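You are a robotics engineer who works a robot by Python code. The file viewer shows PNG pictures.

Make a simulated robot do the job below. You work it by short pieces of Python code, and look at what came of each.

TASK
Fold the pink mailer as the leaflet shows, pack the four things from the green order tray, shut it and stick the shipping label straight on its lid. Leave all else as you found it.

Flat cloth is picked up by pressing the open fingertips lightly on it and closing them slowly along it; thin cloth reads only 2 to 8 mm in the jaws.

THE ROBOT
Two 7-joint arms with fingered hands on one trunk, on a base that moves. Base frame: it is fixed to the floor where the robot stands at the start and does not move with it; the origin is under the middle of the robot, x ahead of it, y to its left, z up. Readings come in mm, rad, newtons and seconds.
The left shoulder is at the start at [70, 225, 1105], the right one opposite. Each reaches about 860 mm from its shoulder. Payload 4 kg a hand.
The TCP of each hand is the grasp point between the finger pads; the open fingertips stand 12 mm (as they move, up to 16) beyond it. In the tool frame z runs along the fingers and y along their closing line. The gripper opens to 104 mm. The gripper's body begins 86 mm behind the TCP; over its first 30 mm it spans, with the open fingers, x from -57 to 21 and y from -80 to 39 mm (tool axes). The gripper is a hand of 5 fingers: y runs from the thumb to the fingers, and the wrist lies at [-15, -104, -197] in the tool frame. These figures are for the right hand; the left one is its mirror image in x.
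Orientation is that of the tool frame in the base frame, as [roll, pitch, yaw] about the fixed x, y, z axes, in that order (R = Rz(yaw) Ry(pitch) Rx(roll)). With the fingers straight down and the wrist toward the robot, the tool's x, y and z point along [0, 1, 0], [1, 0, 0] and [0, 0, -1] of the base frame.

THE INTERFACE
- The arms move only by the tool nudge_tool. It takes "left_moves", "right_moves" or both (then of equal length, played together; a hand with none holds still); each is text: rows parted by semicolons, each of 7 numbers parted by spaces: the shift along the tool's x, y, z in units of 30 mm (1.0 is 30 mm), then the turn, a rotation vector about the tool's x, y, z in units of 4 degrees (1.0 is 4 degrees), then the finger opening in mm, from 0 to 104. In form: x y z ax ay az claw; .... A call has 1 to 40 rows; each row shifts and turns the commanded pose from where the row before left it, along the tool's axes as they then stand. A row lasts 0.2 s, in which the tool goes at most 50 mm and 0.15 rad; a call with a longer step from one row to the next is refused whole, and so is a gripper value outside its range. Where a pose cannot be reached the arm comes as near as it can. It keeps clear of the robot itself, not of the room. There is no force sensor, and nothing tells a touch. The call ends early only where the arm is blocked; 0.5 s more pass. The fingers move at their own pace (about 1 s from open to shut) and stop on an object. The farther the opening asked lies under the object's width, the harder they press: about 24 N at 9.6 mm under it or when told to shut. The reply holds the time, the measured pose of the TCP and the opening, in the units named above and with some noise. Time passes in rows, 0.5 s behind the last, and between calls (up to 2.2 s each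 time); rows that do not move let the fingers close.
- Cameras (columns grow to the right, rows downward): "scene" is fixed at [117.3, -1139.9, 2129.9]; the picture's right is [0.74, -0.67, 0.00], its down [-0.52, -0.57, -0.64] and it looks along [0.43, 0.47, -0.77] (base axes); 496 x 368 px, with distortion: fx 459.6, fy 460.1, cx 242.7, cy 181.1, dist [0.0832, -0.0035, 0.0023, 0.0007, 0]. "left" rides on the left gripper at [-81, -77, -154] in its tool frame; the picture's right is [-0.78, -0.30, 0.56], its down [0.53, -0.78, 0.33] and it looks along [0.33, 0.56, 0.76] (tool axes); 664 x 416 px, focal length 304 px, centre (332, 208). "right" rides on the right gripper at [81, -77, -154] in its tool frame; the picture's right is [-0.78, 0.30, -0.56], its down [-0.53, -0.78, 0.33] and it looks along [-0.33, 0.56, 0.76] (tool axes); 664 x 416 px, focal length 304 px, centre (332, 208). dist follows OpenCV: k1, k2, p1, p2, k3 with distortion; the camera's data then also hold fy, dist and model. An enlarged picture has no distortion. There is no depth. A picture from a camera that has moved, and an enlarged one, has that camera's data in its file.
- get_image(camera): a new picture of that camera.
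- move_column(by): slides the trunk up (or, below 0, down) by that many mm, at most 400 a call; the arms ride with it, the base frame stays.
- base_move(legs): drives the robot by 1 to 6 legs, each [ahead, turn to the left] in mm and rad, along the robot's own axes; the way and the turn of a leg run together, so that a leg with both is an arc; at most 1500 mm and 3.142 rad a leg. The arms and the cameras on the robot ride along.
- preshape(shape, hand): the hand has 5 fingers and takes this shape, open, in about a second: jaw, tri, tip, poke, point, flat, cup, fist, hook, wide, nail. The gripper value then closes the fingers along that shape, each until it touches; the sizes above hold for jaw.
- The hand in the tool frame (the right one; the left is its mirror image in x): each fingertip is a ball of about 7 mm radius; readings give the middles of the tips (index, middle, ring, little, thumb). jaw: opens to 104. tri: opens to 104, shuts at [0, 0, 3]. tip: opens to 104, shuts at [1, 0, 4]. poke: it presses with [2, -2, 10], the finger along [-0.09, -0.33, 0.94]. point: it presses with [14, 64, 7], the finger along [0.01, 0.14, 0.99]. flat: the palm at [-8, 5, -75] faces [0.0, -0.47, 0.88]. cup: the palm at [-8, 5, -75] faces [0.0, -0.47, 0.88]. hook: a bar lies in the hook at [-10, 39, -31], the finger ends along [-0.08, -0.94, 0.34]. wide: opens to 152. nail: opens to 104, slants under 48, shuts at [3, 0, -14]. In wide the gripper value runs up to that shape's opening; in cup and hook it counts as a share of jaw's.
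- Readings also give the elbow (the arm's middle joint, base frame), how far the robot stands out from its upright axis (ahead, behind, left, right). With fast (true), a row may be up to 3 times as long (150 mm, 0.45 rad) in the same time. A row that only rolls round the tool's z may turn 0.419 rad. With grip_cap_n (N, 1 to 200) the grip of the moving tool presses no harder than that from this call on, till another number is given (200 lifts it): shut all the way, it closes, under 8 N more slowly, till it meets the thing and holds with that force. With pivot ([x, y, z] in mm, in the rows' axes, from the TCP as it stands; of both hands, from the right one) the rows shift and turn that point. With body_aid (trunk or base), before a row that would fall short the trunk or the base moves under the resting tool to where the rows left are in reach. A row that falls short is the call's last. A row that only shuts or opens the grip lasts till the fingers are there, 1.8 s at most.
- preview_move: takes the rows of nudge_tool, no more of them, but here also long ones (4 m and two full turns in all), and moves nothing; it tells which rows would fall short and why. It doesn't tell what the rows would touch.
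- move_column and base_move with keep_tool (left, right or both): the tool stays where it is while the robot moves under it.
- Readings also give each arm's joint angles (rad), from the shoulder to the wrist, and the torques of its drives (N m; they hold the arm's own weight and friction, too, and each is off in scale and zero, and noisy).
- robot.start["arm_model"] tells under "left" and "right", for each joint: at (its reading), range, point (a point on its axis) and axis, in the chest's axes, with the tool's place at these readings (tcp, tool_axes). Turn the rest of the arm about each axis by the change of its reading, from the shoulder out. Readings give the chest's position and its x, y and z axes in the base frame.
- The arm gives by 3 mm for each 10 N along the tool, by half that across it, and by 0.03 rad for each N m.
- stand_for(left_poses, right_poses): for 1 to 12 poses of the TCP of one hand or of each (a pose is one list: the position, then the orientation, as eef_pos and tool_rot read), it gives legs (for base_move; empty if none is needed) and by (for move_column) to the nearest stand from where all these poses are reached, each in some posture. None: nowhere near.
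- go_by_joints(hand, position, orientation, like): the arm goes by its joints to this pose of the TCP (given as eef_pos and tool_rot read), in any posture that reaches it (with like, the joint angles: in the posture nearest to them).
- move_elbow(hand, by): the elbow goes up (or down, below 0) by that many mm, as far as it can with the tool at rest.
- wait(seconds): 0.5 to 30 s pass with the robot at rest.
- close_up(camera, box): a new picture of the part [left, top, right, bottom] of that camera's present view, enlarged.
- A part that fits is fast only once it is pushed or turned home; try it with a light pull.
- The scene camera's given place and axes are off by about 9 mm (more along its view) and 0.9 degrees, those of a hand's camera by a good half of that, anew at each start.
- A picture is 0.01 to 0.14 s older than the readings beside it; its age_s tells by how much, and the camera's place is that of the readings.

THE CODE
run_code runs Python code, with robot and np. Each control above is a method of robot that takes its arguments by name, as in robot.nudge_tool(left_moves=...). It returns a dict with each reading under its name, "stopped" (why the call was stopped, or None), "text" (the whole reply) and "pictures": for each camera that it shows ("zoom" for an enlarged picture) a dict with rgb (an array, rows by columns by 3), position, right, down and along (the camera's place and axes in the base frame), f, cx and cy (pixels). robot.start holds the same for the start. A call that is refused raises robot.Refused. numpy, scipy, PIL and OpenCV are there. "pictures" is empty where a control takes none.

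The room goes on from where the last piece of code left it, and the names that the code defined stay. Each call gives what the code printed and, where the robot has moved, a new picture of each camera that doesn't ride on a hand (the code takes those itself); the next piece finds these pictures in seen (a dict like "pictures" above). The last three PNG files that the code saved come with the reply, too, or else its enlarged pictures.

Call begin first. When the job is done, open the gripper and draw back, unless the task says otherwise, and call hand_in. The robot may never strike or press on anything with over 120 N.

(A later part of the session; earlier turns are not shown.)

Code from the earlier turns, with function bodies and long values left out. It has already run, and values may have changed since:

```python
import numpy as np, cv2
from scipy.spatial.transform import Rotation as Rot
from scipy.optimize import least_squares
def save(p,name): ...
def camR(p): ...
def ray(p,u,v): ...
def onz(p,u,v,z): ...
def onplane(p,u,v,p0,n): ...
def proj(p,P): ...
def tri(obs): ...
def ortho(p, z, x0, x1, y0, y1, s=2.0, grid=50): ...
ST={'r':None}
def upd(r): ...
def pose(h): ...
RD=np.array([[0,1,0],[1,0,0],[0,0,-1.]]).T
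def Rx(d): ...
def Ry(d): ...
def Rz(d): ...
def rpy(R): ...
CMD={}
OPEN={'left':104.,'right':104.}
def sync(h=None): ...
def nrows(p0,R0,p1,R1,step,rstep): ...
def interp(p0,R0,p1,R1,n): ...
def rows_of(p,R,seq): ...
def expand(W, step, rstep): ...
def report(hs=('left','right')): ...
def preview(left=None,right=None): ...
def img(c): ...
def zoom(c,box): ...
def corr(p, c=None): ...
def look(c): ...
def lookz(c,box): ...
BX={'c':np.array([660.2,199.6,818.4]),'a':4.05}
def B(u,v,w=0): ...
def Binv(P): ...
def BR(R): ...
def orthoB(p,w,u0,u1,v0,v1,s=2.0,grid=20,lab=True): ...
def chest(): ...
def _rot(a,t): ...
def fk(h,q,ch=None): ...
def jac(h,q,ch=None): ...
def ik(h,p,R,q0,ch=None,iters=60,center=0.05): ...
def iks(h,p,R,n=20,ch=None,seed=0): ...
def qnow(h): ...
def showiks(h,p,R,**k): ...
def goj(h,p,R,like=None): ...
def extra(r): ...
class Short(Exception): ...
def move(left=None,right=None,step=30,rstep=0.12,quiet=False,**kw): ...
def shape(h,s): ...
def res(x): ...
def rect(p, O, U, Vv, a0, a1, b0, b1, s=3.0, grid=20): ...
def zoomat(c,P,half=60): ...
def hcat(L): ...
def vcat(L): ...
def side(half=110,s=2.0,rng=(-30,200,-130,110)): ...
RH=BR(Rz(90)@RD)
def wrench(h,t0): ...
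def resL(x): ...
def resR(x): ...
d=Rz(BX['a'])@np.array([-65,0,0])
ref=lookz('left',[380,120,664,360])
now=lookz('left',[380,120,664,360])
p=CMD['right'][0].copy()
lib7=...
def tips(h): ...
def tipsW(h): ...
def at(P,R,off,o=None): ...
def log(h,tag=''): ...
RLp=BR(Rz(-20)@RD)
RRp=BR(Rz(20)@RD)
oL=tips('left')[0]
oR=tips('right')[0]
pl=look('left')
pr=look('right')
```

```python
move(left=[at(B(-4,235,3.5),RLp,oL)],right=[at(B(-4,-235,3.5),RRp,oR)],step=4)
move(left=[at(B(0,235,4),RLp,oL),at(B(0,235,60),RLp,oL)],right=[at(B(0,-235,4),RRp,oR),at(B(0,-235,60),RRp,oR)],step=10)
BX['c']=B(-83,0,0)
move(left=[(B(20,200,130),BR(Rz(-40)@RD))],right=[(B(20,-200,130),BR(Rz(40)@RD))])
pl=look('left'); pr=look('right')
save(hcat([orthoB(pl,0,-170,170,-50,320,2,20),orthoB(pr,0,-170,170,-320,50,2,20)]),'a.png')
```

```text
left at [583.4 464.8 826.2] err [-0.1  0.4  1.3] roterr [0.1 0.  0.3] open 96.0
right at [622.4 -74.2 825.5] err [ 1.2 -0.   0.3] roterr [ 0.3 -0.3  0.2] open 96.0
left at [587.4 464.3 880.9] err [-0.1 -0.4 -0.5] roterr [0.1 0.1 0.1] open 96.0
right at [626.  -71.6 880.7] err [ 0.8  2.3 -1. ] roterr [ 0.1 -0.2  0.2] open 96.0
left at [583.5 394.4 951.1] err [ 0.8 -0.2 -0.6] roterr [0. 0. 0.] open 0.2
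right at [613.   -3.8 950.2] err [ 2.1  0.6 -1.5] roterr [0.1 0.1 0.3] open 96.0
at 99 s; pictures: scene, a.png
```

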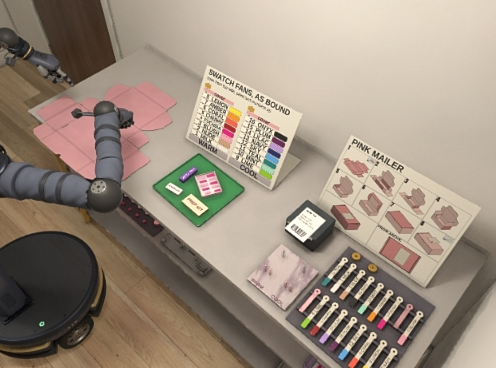

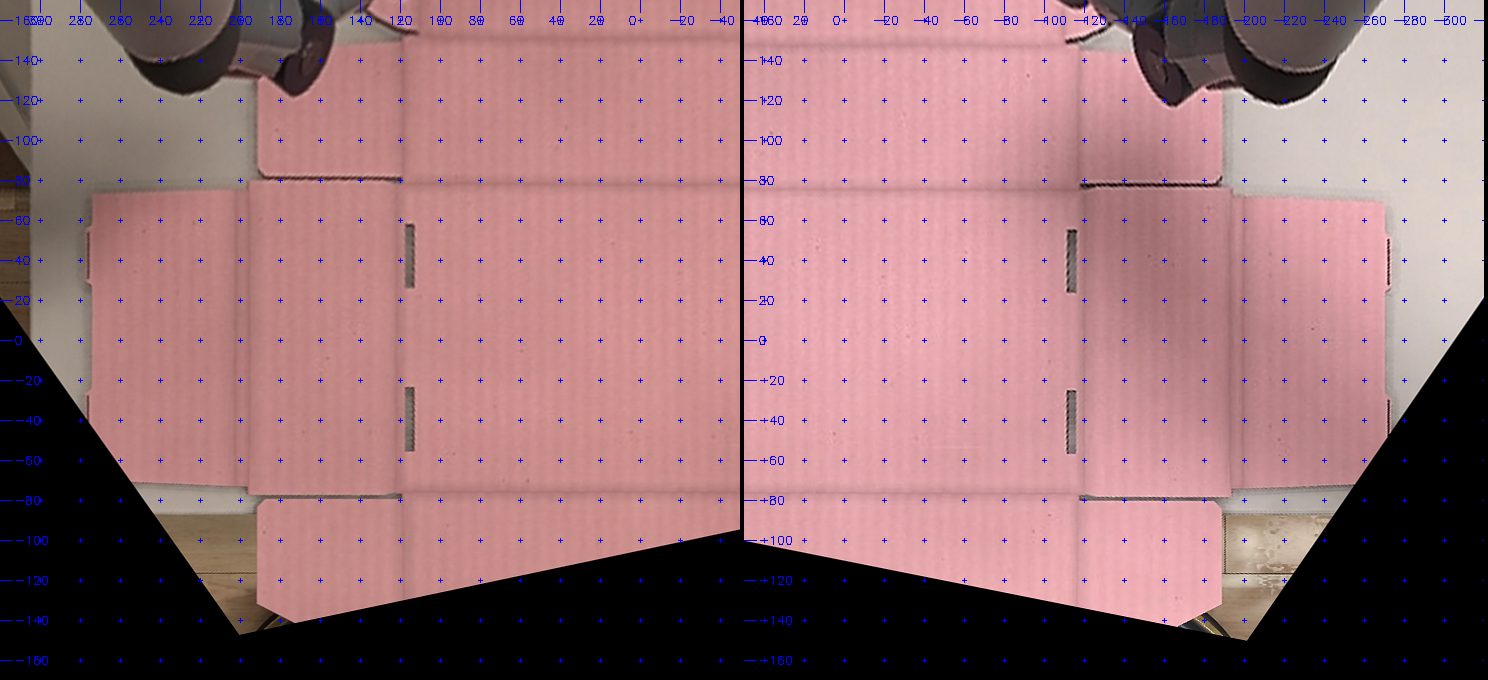

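```python
shape('right','jaw'); shape('left','flat')
r=upd(robot.base_move(legs=[[-120,0]])); extra(r); sync(); print(r['robot x, y, heading'])
oF=np.array([11.6,102.6,-16.5])
RF=BR(Rz(-25)@Ry(-40)@RD)
def arc(th,r=50,off=9): 
    t=np.radians(th); return np.array([-77-r*np.cos(t)-off*np.sin(t), -0.75+r*np.sin(t)-off*np.cos(t)])
def chk(h,W):
    q=qnow(h)
    for w in W:
        q,e,m,P=ik(h,np.array(w[0]),w[1],q); print('  ',q.round(2).tolist(),'e %.1f m %.2f'%(e,m),'elbowB',Binv(P[3]).round(0))
W=[at(B(-200,120,100),RF,oF),at(B(-190,60,-22),RF,oF),at(B(-127,50,-22),RF,oF)]+[at(B(arc(t)[0],50,arc(t)[1]),RF,oF) for t in (45,90,125)]
chk('left',W); print(preview(left=W))
```

```text
right jaw 94.9 [[6.5, 58.0, 3.3], [-11.4, 54.8, 3.9], [-27.4, 49.6, 1.5], [-42.9, 47.4, -13.5], [1.6, -55.6, 2.3]]
left flat 96.0 [[-11.4, 92.1, -21.4], [10.9, 98.3, -11.0], [31.8, 91.6, -16.4], [55.6, 68.0, -27.4], [-42.0, 56.5, -47.4]]
[-1.8, 153.1, 0.077]
   [-0.03, 1.33, -1.19, 2.51, -1.06, -0.95, 1.62] e 146.4 m 0.00 elbowB [-505.  543.  182.]
   [-0.08, 0.88, -1.22, 2.27, -1.22, -0.86, 1.6] e 0.0 m 0.24 elbowB [-520.  470.   54.]
   [0.04, 0.8, -1.12, 2.19, -1.0, -0.76, 1.49] e 0.0 m 0.32 elbowB [-492.  452.   36.]
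   [0.09, 0.83, -1.08, 2.33, -0.8, -0.82, 1.32] e 0.0 m 0.18 elbowB [-480.  458.   43.]
   [0.19, 0.81, -1.04, 2.33, -0.62, -0.82, 1.23] e 0.0 m 0.18 elbowB [-456.  455.   44.]
   [0.24, 0.78, -1.01, 2.25, -0.55, -0.77, 1.2] e 0.0 m 0.26 elbowB [-441.  448.   41.]
left hand would fall short: row 1, 2, 3, 4, 5 (row 1: joint 4 at its end (1 is at the shoulder); short by 132.0 mm and 0.471 rad; another posture of the arm reaches the last pose; with body_aid the robot looks for a place from which the rows are in reach)
left fingertips at the last pose, as now bent (base frame): [[498.0, 223.0, 870.0], [516.0, 239.0, 872.0], [515.0, 263.0, 871.0], [500.0, 293.0, 866.0], [446.0, 212.0, 862.0]]
at 102 s; pictures: scene
```

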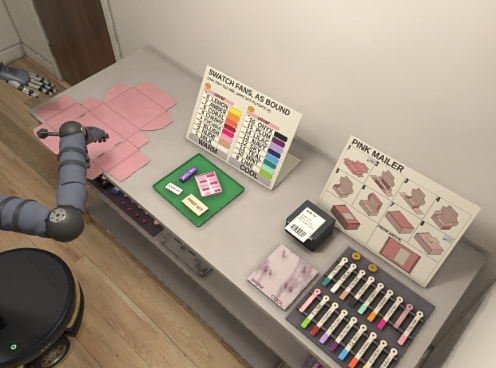

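```python
r=upd(robot.move_column(by=110)); extra(r); sync()
W=[at(B(-130,120,60),BR(Rz(-35)@Ry(-10)@RD),oF),at(B(-185,70,20),BR(Rz(-30)@Ry(-25)@RD),oF),at(B(-185,55,-22),RF,oF),at(B(-127,50,-22),RF,oF)]+[at(B(arc(t)[0],50,arc(t)[1]),RF,oF) for t in (45,90,125)]
chk('left',W); print(preview(left=W))
RH=BR(Rz(90)@RD)
W2=[(B(-5,-30,80),RH),(B(-5,-30,8),RH)]
chk('right',W2); print(preview(right=W2))
```

```text
[0.34, 1.21, -1.06, 2.41, 0.24, -0.76, 0.83] e 0.0 m 0.10 elbowB [-458.  530.  263.]
   [-0.13, 0.93, -1.05, 2.27, -0.74, -0.69, 1.27] e 0.0 m 0.24 elbowB [-529.  481.  176.]
   [-0.2, 0.69, -1.07, 1.87, -1.58, -0.68, 1.94] e 0.0 m 0.65 elbowB [-555.  423.  124.]
   [-0.08, 0.64, -1.03, 1.8, -1.45, -0.59, 1.88] e 0.0 m 0.71 elbowB [-523.  410.  111.]
   [-0.09, 0.68, -0.97, 1.98, -1.2, -0.58, 1.62] e 0.0 m 0.53 elbowB [-525.  422.  119.]
   [-0.01, 0.68, -0.95, 2.0, -1.01, -0.56, 1.49] e 0.0 m 0.51 elbowB [-503.  421.  119.]
   [0.04, 0.64, -0.92, 1.93, -0.95, -0.51, 1.46] e 0.0 m 0.59 elbowB [-487.  412.  113.]
every row is in reach
left fingertips at the last pose, as now bent (base frame): [[499.0, 222.0, 869.0], [517.0, 239.0, 871.0], [516.0, 263.0, 870.0], [501.0, 292.0, 865.0], [447.0, 211.0, 861.0]]
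   [1.23, 0.44, -1.34, 1.28, 1.74, -1.11, -0.88] e 0.0 m 0.84 elbowB [-218. -346.  288.]
   [1.06, 0.38, -1.25, 1.17, 1.63, -1.09, -0.99] e 0.0 m 0.78 elbowB [-231. -327.  239.]
every row is in reach
right fingertips at the last pose, as now bent (base frame): [[562.0, 222.0, 828.0], [579.0, 224.0, 827.0], [595.0, 225.0, 830.0], [611.0, 224.0, 850.0], [577.0, 105.0, 829.0]]
at 104 s; pictures: scene
```

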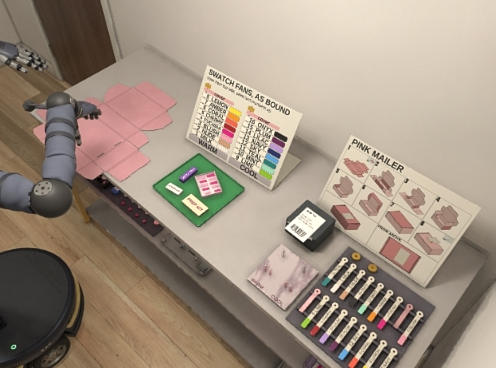

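```python
move(left=W[:3])
move(right=[(B(-5,-40,80),RH,104),(B(-5,-40,20),RH)]); move(right=[(B(-5,-40,7),RH)],step=4)
move(left=[W[3]],step=15); print(Binv(tipsW('left')))
save(look('left'),'a.png')
move(left=[at(B(arc(t)[0],50,arc(t)[1]),RF,oF) for t in (0,10,20,30,45)],step=6); log('left'); log('right')
print(tips('left'))
save(look('left'),'b.png'); save(look('right'),'c.png')
```

```text
left at [319.7 249.9 722.2] err [-1.1  1.   1.1] roterr [-0.2 -0.  -0. ] open 96.0
right at [572.4 152.2 842.1] err [-2.3 -1.2  0.4] roterr [ 0.1 -0.1  0.1] open 98.1
right at [574.2 153.6 832.4] err [-0.5  0.2  3.7] roterr [ 0.7 -0.3 -0. ] open 97.3
left at [377.2 247.4 722.1] err [-1.8 -0.6  1. ] roterr [-0.1  0.1 -0.1] open 96.0
[[-147.3   33.   -19.6]
 [-127.9   48.1  -16.5]
 [-127.4   72.4  -18.2]
 [-139.8  102.6  -23.3]
 [-199.3   25.3  -26.5]]
left at [383.4 249.6 769.3] err [-3.9  1.  -2.1] roterr [-0.2  0.5  0.1] open 96.0
 left err [-3.9  1.  -2.1] rot [-0.2  0.5  0.1] tq [5.56, 1.61, 4.2, 12.82, -1.21, 0.32, 0.12] open 96.0
 right err [ 0.   1.7 10.1] rot [ 1.4 -0.6 -0.3] tq [8.18, -0.04, 0.87, 0.72, -0.5, -0.72, -0.07] open 96.3
[[-11.3  96.  -23.9]
 [ 11.1 104.4 -17.1]
 [ 32.8  98.  -24.2]
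 [ 54.9  76.4 -35.8]
 [-40.3  57.9 -46.7]]
at 118 s; pictures: scene, a.png, b.png, c.png
```

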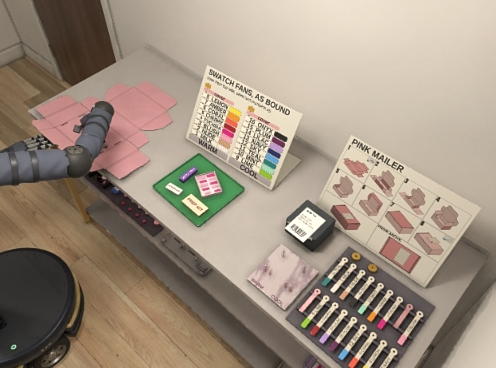

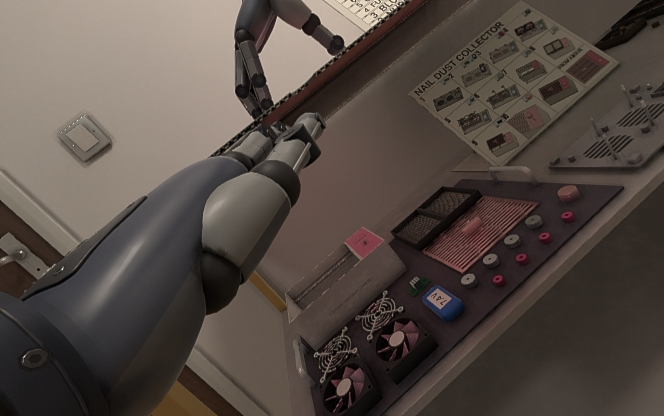

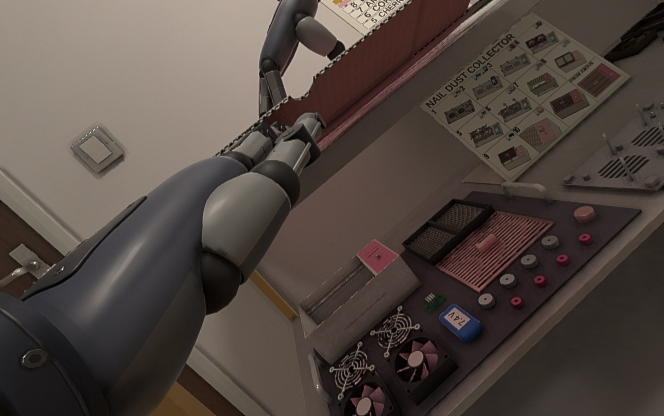

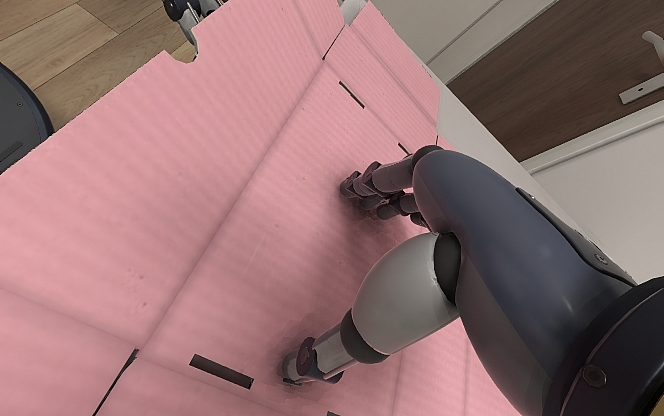

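```python
lib8=r'''
def _m(P,su=1,sv=1): return [(su*u,sv*v) for u,v in P]
_ear=[(80,118),(80,187),(83,190.5),(132,190.5),(145,166),(148,118)]
_wing=[(152,109.5),(155,125),(168,146),(190,162),(215,173.5),(272,173.5),(293,109.5)]
PAN={'base':(None,None,None,[(-77,-121),(77,-121),(77,121),(-77,121)]),
 'F':('base',(-77,0),(0,1),[(-77,-118),(-149.5,-118),(-149.5,-11),(-139,0),(-149.5,11),(-149.5,118),(-77,118)]),
 'K':('base',(77,0),(0,-1),[(77,-118),(150,-118),(150,118),(77,118)]),
 'lid':('K',(150,0),(0,-1),[(150,-109.5),(299,-109.5),(299,109.5),(150,109.5)]),
 'tuck':('lid',(299,0),(0,-1),[(299,-105),(345,-105),(360,-99),(366,-85),(366,85),(360,99),(345,105),(299,105)])}
for s_,n_ in ((1,'L'),(-1,'R')):
    PAN['eF'+n_]=('F',(0,118*s_),(s_,0),_m(_ear,-1,s_))
    PAN['eK'+n_]=('K',(0,118*s_),(s_,0),_m(_ear,1,s_))
    PAN['w'+n_]=('lid',(0,109.5*s_),(s_,0),_m(_wing,1,s_))
    PAN['o'+n_]=('base',(0,121*s_),(s_,0),_m([(-78,121),(-78,194.5),(78,194.5),(78,121)],1,s_))
    PAN['s'+n_]=('o'+n_,(0,194.5*s_),(s_,0),_m([(-75,194.5),(-75,201.5),(75,201.5),(75,194.5)],1,s_))
    PAN['i'+n_]=('s'+n_,(0,201.5*s_),(s_,0),_m([(-74.5,201.5),(-72,272.5),(-55,272.5),(-53,276.5),(-29,276.5),(-27,272.5),(27,272.5),(29,276.5),(53,276.5),(55,272.5),(72,272.5),(74.5,201.5)],1,s_))
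ANG={k:0. for k in PAN if k!='base'}
def panT(n,S):
    if n=='base':
        R=Rz(BX['a']+S.get('da',0))@Ry(S.get('pitch',0))@Rx(S.get('roll',0)); return R,B(S.get('du',0),S.get('dv',0),S.get('dw',0))
    par,h,ax,_=PAN[n]; R,t=panT(par,S); h=np.array([h[0],h[1],-0.75]); Ri=_rot(np.array([ax[0],ax[1],0.]),np.radians(S[n]))
    return R@Ri,t+R@(h-Ri@h)
def mp(n,u,v,w=0,S=None):
    R,t=panT(n,{**ANG,**(S or {})}); return R@np.array([u,v,w],float)+t
def ov(p,S=None,only=None,col=(0,255,255),scale=1.0):
    S={**ANG,**(S or {})}; im=np.ascontiguousarray(np.asarray(p['rgb']).astype(np.uint8)).copy()
    if scale!=1: im=cv2.resize(im,None,fx=scale,fy=scale,interpolation=cv2.INTER_CUBIC)
    polys=[(n,PAN[n][3]) for n in PAN if only is None or n in only]+[('base',[(a*25,b*112),(a*57,b*112),(a*57,b*117),(a*25,b*117)]) for a in (1,-1) for b in (1,-1)]
    for n,poly in polys:
        R,t=panT(n,S); P=np.array([R@np.array([u,v,0.])+t for u,v in poly])
        for i in range(len(P)):
            seg=np.linspace(P[i],P[(i+1)%len(P)],12); ok=(seg-p['position'])@np.array(p['along'])>15
            uv=(proj(p,seg[ok])+0.5)*scale-0.5
            if len(uv)>1 and np.abs(uv).max()<2e4: cv2.polylines(im,[np.round(uv*16).astype(np.int32)],False,col,1,cv2.LINE_AA,4)
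    return im
def fitm(keys,obs,S=None,prior=None):
    S0={**ANG,**(S or {})}
    def f(x):
        S1={**S0,**dict(zip(keys,x))}
        return np.concatenate([(proj(p,mp(n,*uv,S=S1))-np.array(px))*304/p['f']*np.linalg.norm(mp(n,*uv,S=S1)-p['position'])/304 for p,n,uv,px in obs]+[np.array([(x[i]-S0.get(k,0))/(prior or {}).get(k,200) for i,k in enumerate(keys)])])
    s=least_squares(f,[S0.get(k,0.) for k in keys]); out=dict(zip(keys,[round(float(a),1) for a in s.x])); print(out,'res mm',s.fun[:2*len(obs)].round(1)); return out
def commit(S):
    BX['c']=B(S.get('du',0),S.get('dv',0),0); BX['a']+=S.get('da',0)
    for k in S:
        if k in ANG: ANG[k]=S[k]
'''
open('lib8.py','w').write(lib8); exec(lib8)
pr=look('right')
S=fitm(['F','pitch','du','dv','dw'],[(pr,'F',(-149.5,-11),(164,50)),(pr,'F',(-149.5,11),(192,30)),(pr,'base',(-41,-114.5),(222,371)),(pr,'base',(-41,114.5),(352,94)),(pr,'base',(41,114.5),(406,150)),(pr,'base',(-78,-119),(137,350)),(pr,'base',(-78,119),(324,59))],{'F':40})
save(ov(pr,S,scale=1.5),'a.png')
```

```text
{'F': 22.6, 'pitch': 5.4, 'du': 3.7, 'dv': 2.7, 'dw': 2.1} res mm [ 0.1  0.1 -0.5 -0.9  1.  -0.2 -1.3 -1.   1.3  2.5  1.3  0.4 -2.  -0.7]
at 120 s; pictures: a.png
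```

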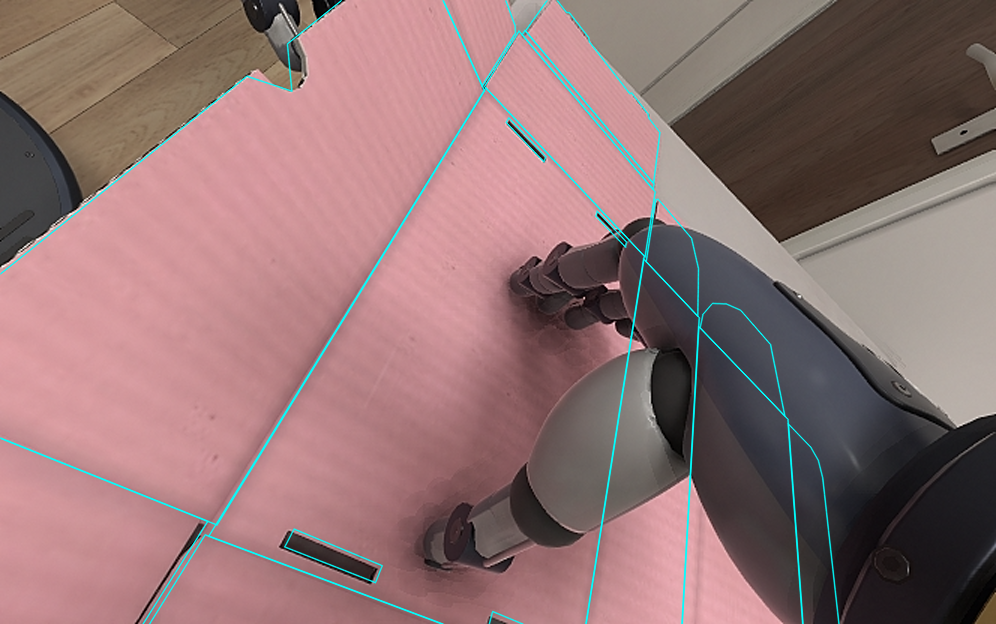

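```python
move(right=[(B(-5,-40,2),RH)],step=3); log('right')
for t in (60,75,90):
    move(left=[at(B(arc(t-7)[0],50,arc(t-7)[1]),RF,oF),at(B(arc(t)[0],50,arc(t)[1]),RF,oF)],step=6,quiet=True); log('left',t); log('right',t)
print(Binv(tipsW('left')))
pr=look('right'); save(ov(pr,{'F':85},scale=1.5),'a.png'); save(look('left'),'b.png')
```

```text
right at [575.8 157.4 834.5] err [ 1.1  4.  10.8] roterr [ 1.3 -0.6 -0.5] open 94.0
 right err [ 1.1  4.  10.8] rot [ 1.3 -0.6 -0.5] tq [7.88, 1.0, 0.58, 0.46, -0.61, -1.0, -0.18] open 94.0
60 left err [-2.1  2.  -1.1] rot [-0.1  0.2 -0.1] tq [4.81, 1.28, 4.8, 11.62, -0.95, 0.14, 0.22] open 96.0
60 right err [0.5 4.5 9.1] rot [ 1.4 -0.6 -0.5] tq [8.32, 1.24, 1.45, 0.54, -0.45, -0.89, -0.2] open 94.0
75 left err [-1.9 -0.8  1. ] rot [-0.1 -0.3 -0.2] tq [4.19, 1.93, 4.4, 10.19, -0.76, 0.09, 0.37] open 96.0
75 right err [0.1 4.3 9.2] rot [ 1.3 -0.6 -0.3] tq [8.88, 1.8, 1.25, 0.58, -0.57, -0.96, -0.09] open 96.0
90 left err [-3.4  0.4  2. ] rot [-0.2 -0.8 -0.3] tq [5.55, 2.93, 4.53, 9.11, -0.4, -0.22, 0.25] open 96.0
90 right err [0.5 4.  8.8] rot [ 1.1 -0.7 -0.2] tq [8.5, 1.72, 1.69, 0.77, -0.29, -1.02, -0.14] open 93.4
[[-109.2   34.1   53.5]
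 [ -91.    49.1   58.9]
 [ -89.9   72.4   54.3]
 [-101.3  103.6   49.8]
 [-161.1   26.6   45.8]]
at 127 s; pictures: scene, a.png, b.png
```

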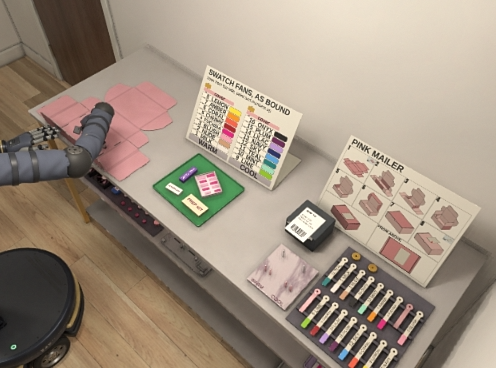

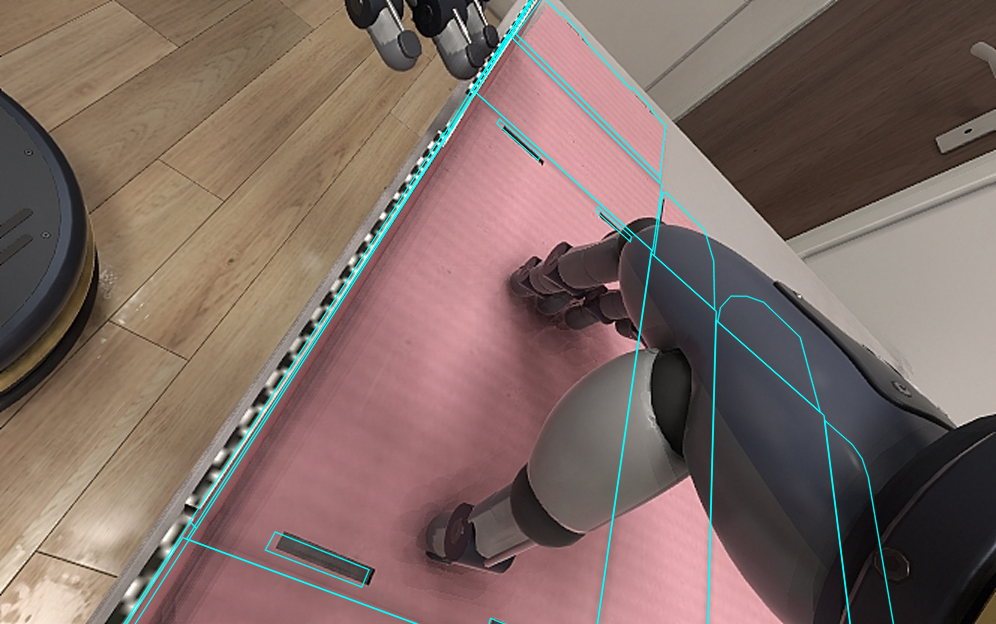

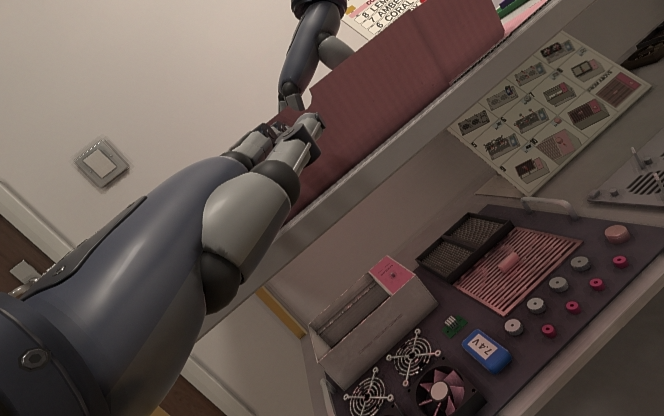

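```python
def pushF(ts,r=47,step=6):
    move(left=[at(B(arc(t,r)[0],50,arc(t,r)[1]),RF,oF) for t in ts],step=step,quiet=True)
pushF([100,110,118]); log('left'); log('right'); print(Binv(tipsW('left'))[1:3])
p1=look('right')
move(left=[at(B(-150,50,45),RF,oF)],step=8)
p2=look('right'); l2=look('left')
save(hcat([ov(p1,{'F':113}),ov(p2,{'F':80})]),'a.png'); save(ov(l2,{'F':80},only=['F','eFR'],scale=1.5),'b.png')
```

```text
left err [-2.4 -0.8  3.9] rot [-0.2 -1.1 -0.1] tq [5.27, 3.15, 4.11, 7.67, -0.14, -0.2, 0.17] open 96.0
 right err [0.5 2.6 9.5] rot [ 1.2 -0.7 -0.3] tq [8.74, 1.94, 1.42, 1.11, -0.38, -1.06, -0.09] open 94.6
[[-66.   48.3  53.6]
 [-66.3  71.5  52.3]]
left at [356.1 248.5 786.8] err [ 0.1  2.1 -1.3] roterr [-0.2 -0.1 -0. ] open 96.0
at 134 s; pictures: scene, a.png, b.png
```

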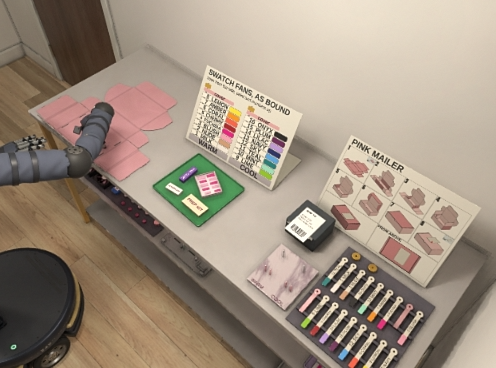

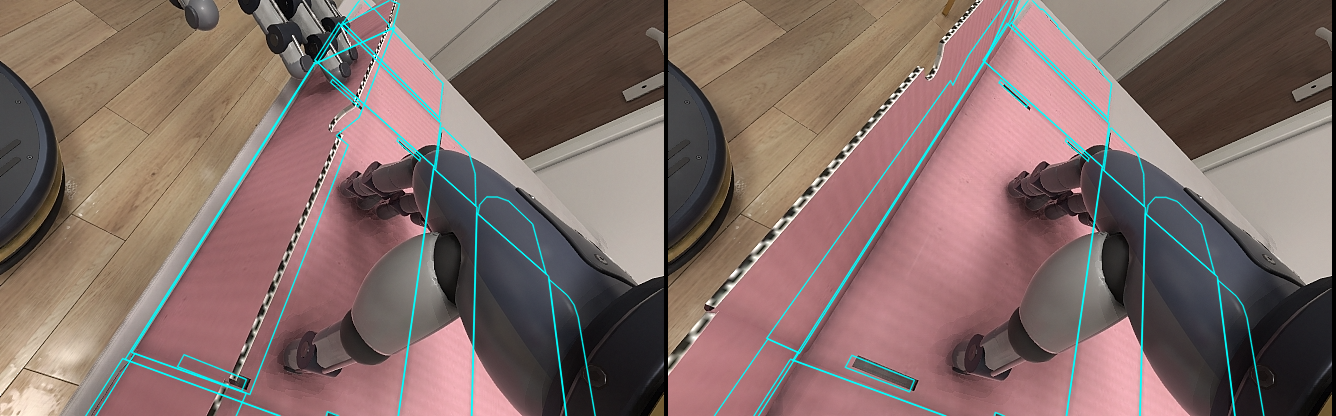

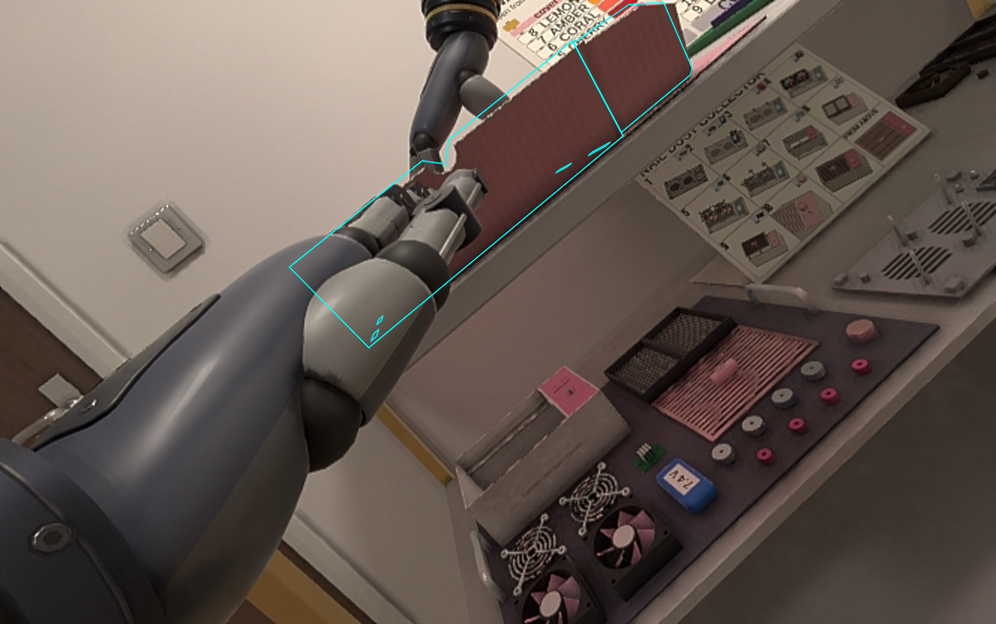

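```python
fitm(['F'],[(p1,'F',(-149.5,-11),(341,133)),(p1,'F',(-149.5,-118),(238,383))],{'F':110,'du':1})
fitm(['F'],[(p2,'F',(-149.5,-11),(255,68)),(p2,'F',(-149.5,-118),(44,310))],{'F':70})
move(right=[(B(-5,-40,22),RH),(B(18,-40,22),RH),(B(18,-40,3),RH)],step=5)
RF2=BR(Rz(-25)@Ry(-30)@RD)
pushF([70,90,105,118])
move(left=[at(B(arc(t,47)[0],50,arc(t,47)[1]),RF2,oF) for t in (130,138,143)],step=5); log('left'); print(Binv(tipsW('left'))[1:3])
p1=look('right')
move(left=[at(B(arc(t,47)[0],50,arc(t,47)[1]),RF,oF) for t in (120,95)]+[at(B(-130,50,50),RF,oF)],step=8)
p2=look('right')
save(hcat([ov(p1,{'F':135}),ov(p2,{'F':90})]),'a.png')
```

```text
{'F': 107.2} res mm [ 0.3  0.5 -1.3  1.6]
{'F': 70.4} res mm [ 0.2 -1.2 -0.5  2.1]
right at [596.  156.1 832.7] err [-1.6  1.1  8. ] roterr [ 1.2 -0.4 -0.2] open 97.2
left at [447.9 259.7 792.3] err [-1.2  1.4  1.5] roterr [ 0.1 -1.1 -0.1] open 96.0
 left err [-1.2  1.4  1.5] rot [ 0.1 -1.1 -0.1] tq [6.58, 2.76, 4.45, 6.68, -0.3, 0.22, 0.32] open 96.0
[[-46.1  48.8  44.4]
 [-45.7  73.2  43.7]]
left at [374.9 249.8 792.6] err [-1.1  2.  -0.5] roterr [-0.1 -0.3 -0.1] open 96.0
at 148 s; pictures: scene, a.png
```

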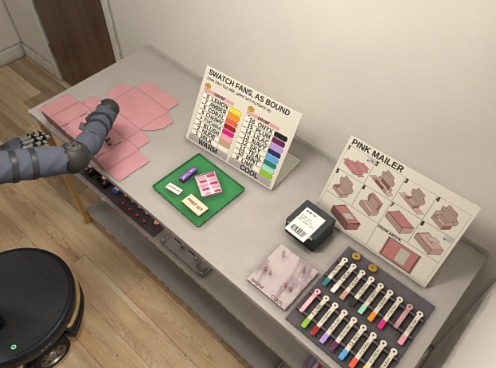

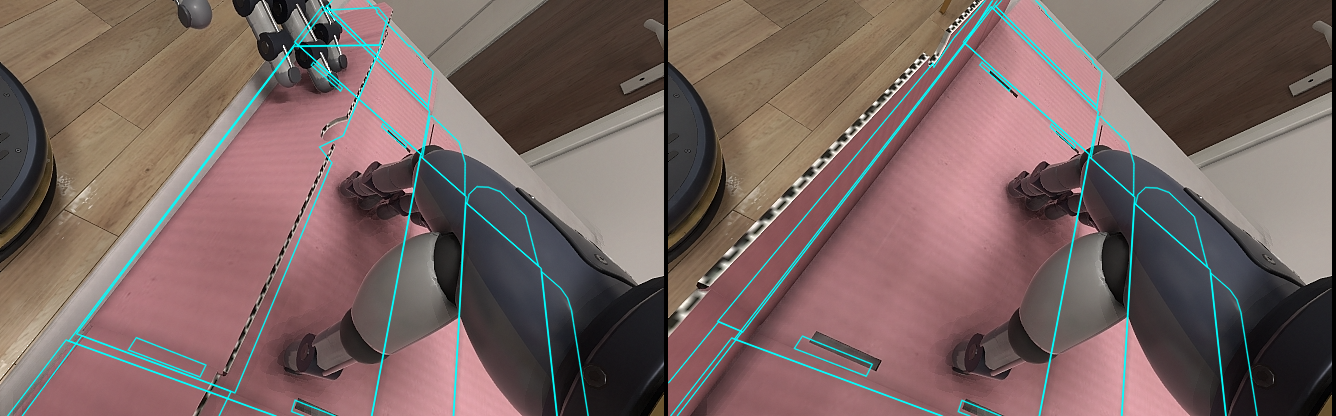

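```python
S2=fitm(['F','du','dv','da'],[(p2,'F',(-149.5,-11),(258,55)),(p2,'F',(-149.5,-118),(35,287)),(p2,'base',(-41,-114.5),(178,351)),(p2,'base',(-41,114.5),(332,82)),(p2,'base',(41,114.5),(397,137))],{'F':85})
fitm(['F'],[(p1,'F',(-149.5,-11),(336,144)),(p1,'F',(-149.5,-118),(225,375))],{**S2,'F':130})
robot.wait(seconds=5); p3=look('right')
save(hcat([ov(p2,S2),ov(p3,S2)]),'a.png')
```

```text
{'F': 83.4, 'du': 4.1, 'dv': 2.6, 'da': -0.7} res mm [ 0.4 -1.6 -0.1  1.7 -0.5  0.1  1.2 -3.1  1.9  0.9]
{'F': 124.7} res mm [-1.3 -0.3  0.7  0.5]
at 156 s; pictures: scene, a.png
```

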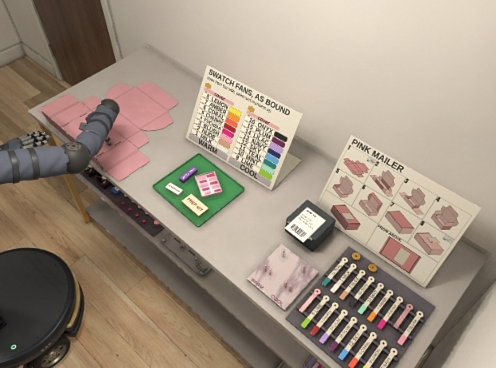

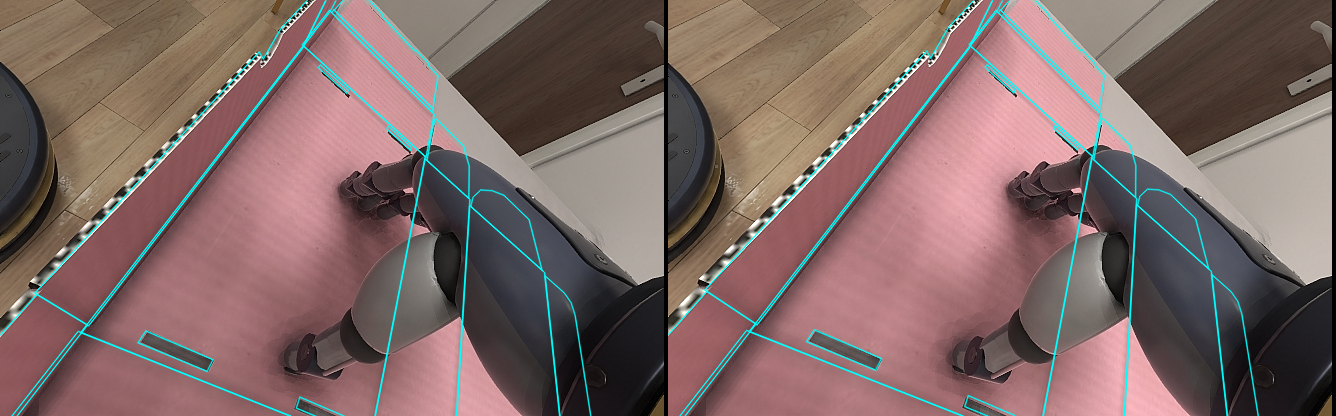

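```python
commit(S2)
pushF([90,105,118])
move(left=[at(B(arc(t,47)[0],50,arc(t,47)[1]),RF2,oF) for t in (130,140,149)],step=5); log('left'); print(Binv(tipsW('left'))[1:3])
p1=look('right')
move(left=[at(B(arc(t,47)[0],50,arc(t,47)[1]),RF,oF) for t in (120,95)]+[at(B(-130,50,50),RF,oF)],step=8)
p2=look('right')
save(hcat([ov(p1,{'F':135}),ov(p2,{'F':90})]),'a.png')
```

```text
left at [457.5 262.8 789.9] err [0.4 0.8 2.6] roterr [-0.4 -1.4 -0.1] open 96.0
 left err [0.4 0.8 2.6] rot [-0.4 -1.4 -0.1] tq [6.28, 3.2, 4.75, 5.59, -0.3, -0.01, 0.31] open 96.0
[[-41.4  50.2  40.9]
 [-42.2  73.6  38.3]]
left at [382.3 253.8 792.6] err [ 1.9  1.5 -0.5] roterr [-0.  -0.3 -0.3] open 96.0
at 164 s; pictures: scene, a.png
```

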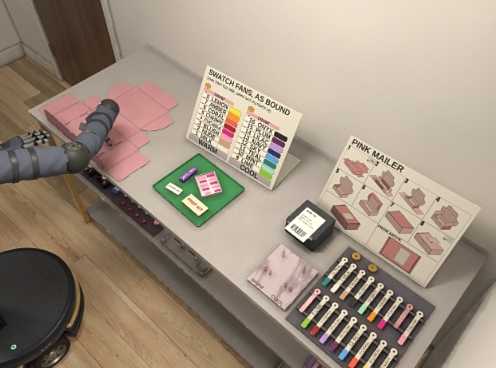

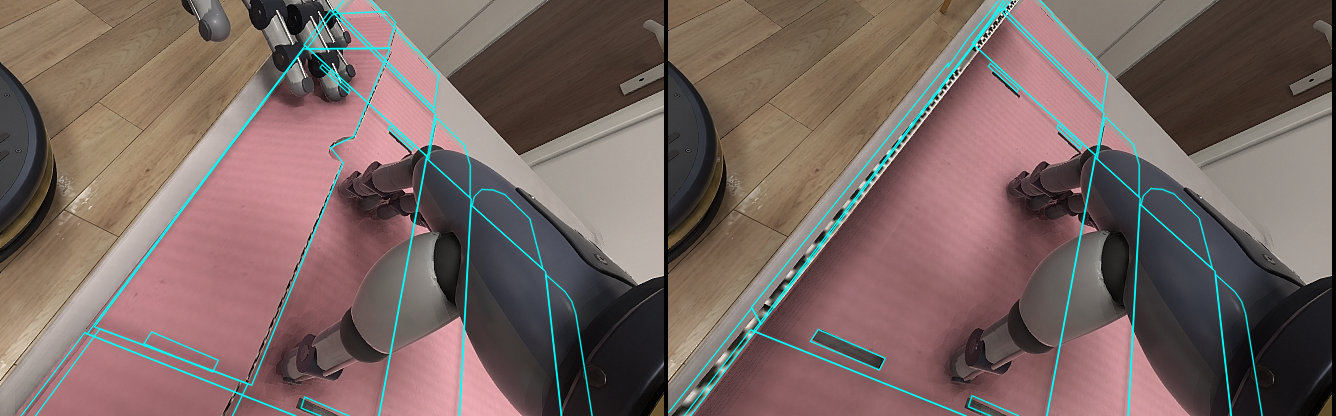

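```python
ANG['F']=93.5
move(right=[(B(18,-40,40),RH),(B(10,-120,130),BR(Rz(60)@RD))],step=15)
move(left=[at(B(-150,70,110),BR(Rz(-25)@Ry(-10)@RD),oF),(B(-130,70,130),BR(RD))])
shape('left','jaw')
move(left=[(B(-75,60,110),BR(RD),44),(B(-75,60,100),BR(RD),44)])
pr=look('right'); pl=look('left'); save(hcat([ov(pl),ov(pr)]),'a.png'); print(tips('left'))
```

```text
right at [597.2  77.  952.3] err [-0.6 -0.3  0.6] roterr [ 0.1 -0.1  0.3] open 104.0
NOTE: left hand out of reach, approached as far as the arm can: row 4 (row 4: joint 4 at its end (1 is at the shoulder); short by 5.0 mm and 0.017 rad)
STOPPED: None
left at [343.6 276.9 873.5] err [-103.3   18.1  -78.2] roterr [ -2.9 -17.4 -24.6] open 96.0
Traceback (most recent call last):
  File "code34", line 4, in <module>
    move(left=[at(B(-150,70,110),BR(Rz(-25)@Ry(-10)@RD),oF),(B(-130,70,130),BR(RD))])
    ~~~~^^^^^^^^^^^^^^^^^^^^^^^^^^^^^^^^^^^^^^^^^^^^^^^^^^^^^^^^^^^^^^^^^^^^^^^^^^^^^
Short
at 168 s; pictures: scene
```

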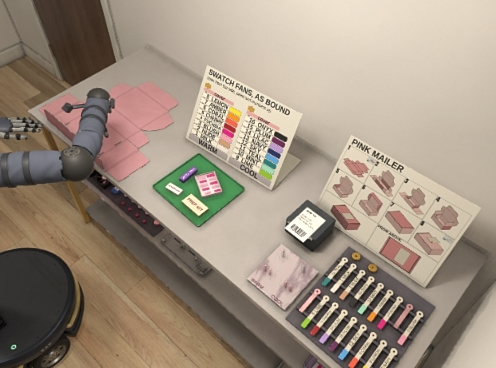

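```python
print(Binv(tipsW('left')))
W=[(B(-170,90,85),BR(Rz(-20)@Ry(-12)@RD)),(B(-75,60,115),BR(RD))]
print(preview(left=W)); move(left=W)
shape('left','jaw')
move(left=[(B(-75,60,108),BR(RD),44),(B(-75,60,100),BR(RD),44)])
pr=look('right'); pl=look('left'); save(hcat([ov(pl),ov(pr)]),'a.png'); print(tips('left'))
```

```text
[[-160.1   48.6  103.5]
 [-141.1   64.5  101.4]
 [-141.    89.2  103.5]
 [-152.6  118.   108.8]
 [-211.5   40.4  113.8]]
every row is in reach
left fingertips at the last pose, as now bent (base frame): [[599.0, 246.0, 959.0], [608.0, 269.0, 954.0], [597.0, 290.0, 959.0], [575.0, 311.0, 971.0], [562.0, 215.0, 981.0]]
left at [503.4 252.1 937.6] err [1.  0.  0.9] roterr [ 0.1  0.3 -0. ] open 96.0
left jaw 100.2 [[-6.2, 60.1, 1.6], [11.0, 64.5, 3.6], [28.2, 64.7, -1.8], [45.0, 60.6, -22.3], [-11.2, -52.0, 3.9]]
left at [501.8 252.  920.4] err [-0.6 -0.1 -1.3] roterr [ 0.   0.2 -0.3] open 40.1
[[ -6.   27.3   4.3]
 [ 10.4  27.6   4.2]
 [ 26.7  30.1  -0.6]
 [ 41.2  30.8 -12.4]
 [  0.1 -27.8   3.5]]
at 172 s; pictures: scene, a.png
```

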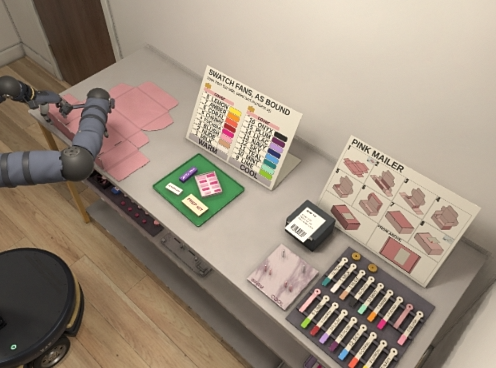

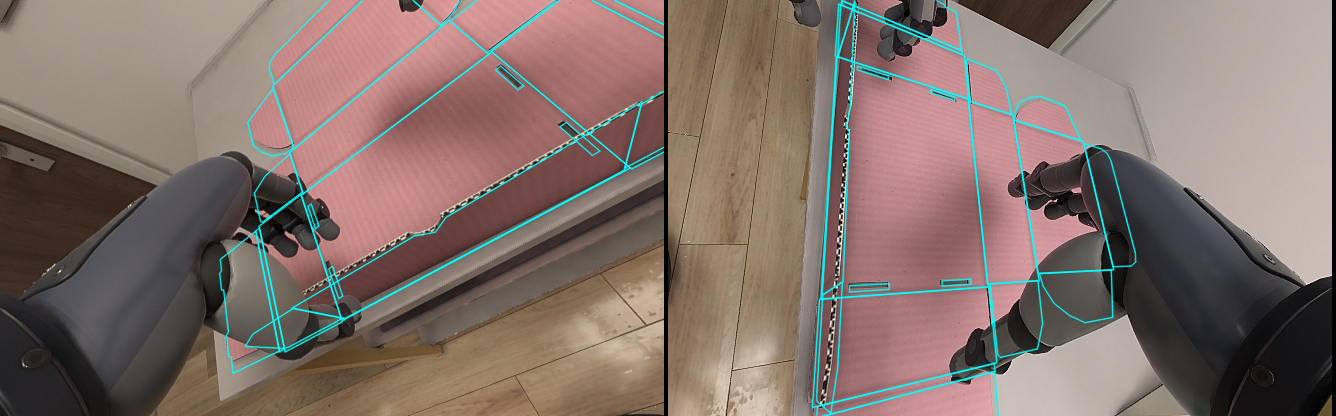

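```python
move(left=[(B(-75,60,52),BR(RD),40)],step=12,quiet=True)
move(left=[(None,None,0),None,None],grip_cap_n=15); print(tips('left'))
print(preview(left=[(B(-75,275,53),BR(RD))]))
move(left=[(B(-75,160,53),BR(RD))],step=8)
BX['c']=B(0,100,0)
pl=look('left'); pr=look('right'); save(hcat([ov(pl),ov(pr)]),'a.png')
```

```text
left at [501.  252.6 871.9] err [-1.4  0.5 -1.8] roterr [ 0.2  0.2 -0.4] open 0.0
[[ -5.5   5.7   4.4]
 [ 10.    5.4   4.2]
 [ 28.1   3.8   0.7]
 [ 42.7   4.  -12.4]
 [ -0.3  -8.1   3.2]]
every row is in reach
left fingertips at the last pose, as now bent (base frame): [[495.0, 462.0, 870.0], [494.0, 477.0, 870.0], [492.0, 495.0, 873.0], [492.0, 509.0, 886.0], [482.0, 467.0, 871.0]]
left at [497.7 352.2 872.7] err [ 1.2  0.3 -2. ] roterr [ 0.1  0.2 -0.4] open 0.0
at 179 s; pictures: scene, a.png
```

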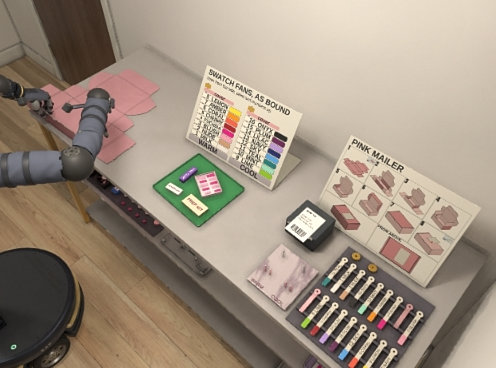

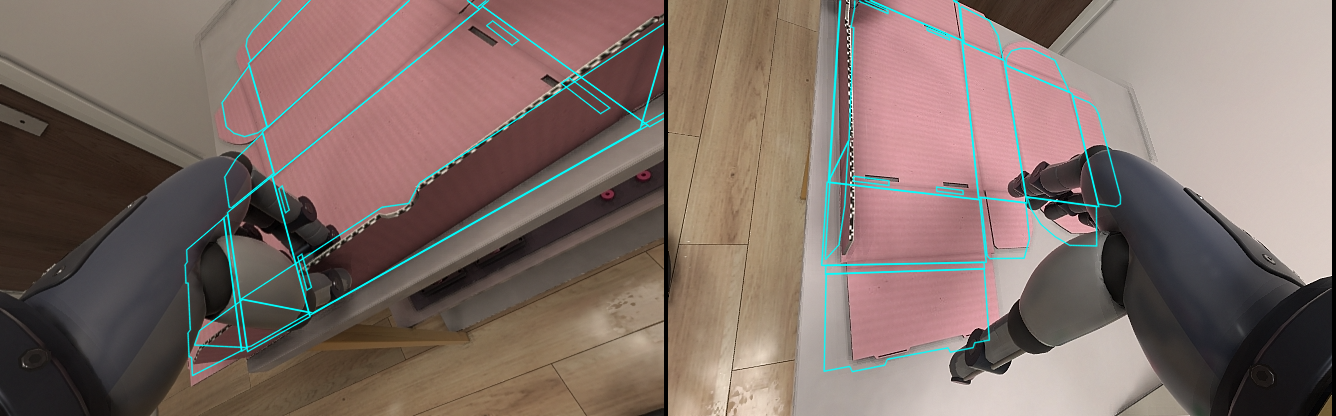

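```python
S=fitm(['du','dv','da'],[(pr,'base',(-41,-114.5),(214,179)),(pr,'base',(41,-114.5),(288,185)),(pl,'base',(41,-114.5),(483,36)),(pr,'iR',(-72,-272.5),(186,360)),(pl,'F',(-149.5,-11),(420,186))])
pL=CMD['left'][0].copy(); RL=CMD['left'][1]
move(left=[(pL+Rz(4.05)@np.array([0,110,0]),Rz(-4)@RL)],step=8)
BX['c']=B(0,110,0)+0
move(right=[(B(-20,-150,150),BR(Rz(60)@RD))])
pl=look('left'); pr=look('right'); save(hcat([ov(pl),ov(pr)]),'a.png')
```

```text
{'du': -0.2, 'dv': 6.3, 'da': 4.4} res mm [-1.5 -0.7 -0.1 -2.  -0.   0.4  0.5  2.4 -1.7 -2. ]
left at [487.8 462.4 873.6] err [-1.   0.8 -1.1] roterr [ 0.3  0.3 -0.2] open 0.0
right at [555.5 255.7 973.6] err [-1.8  0.4  1.9] roterr [-0.   0.   0.1] open 104.0
at 184 s; pictures: scene, a.png
```

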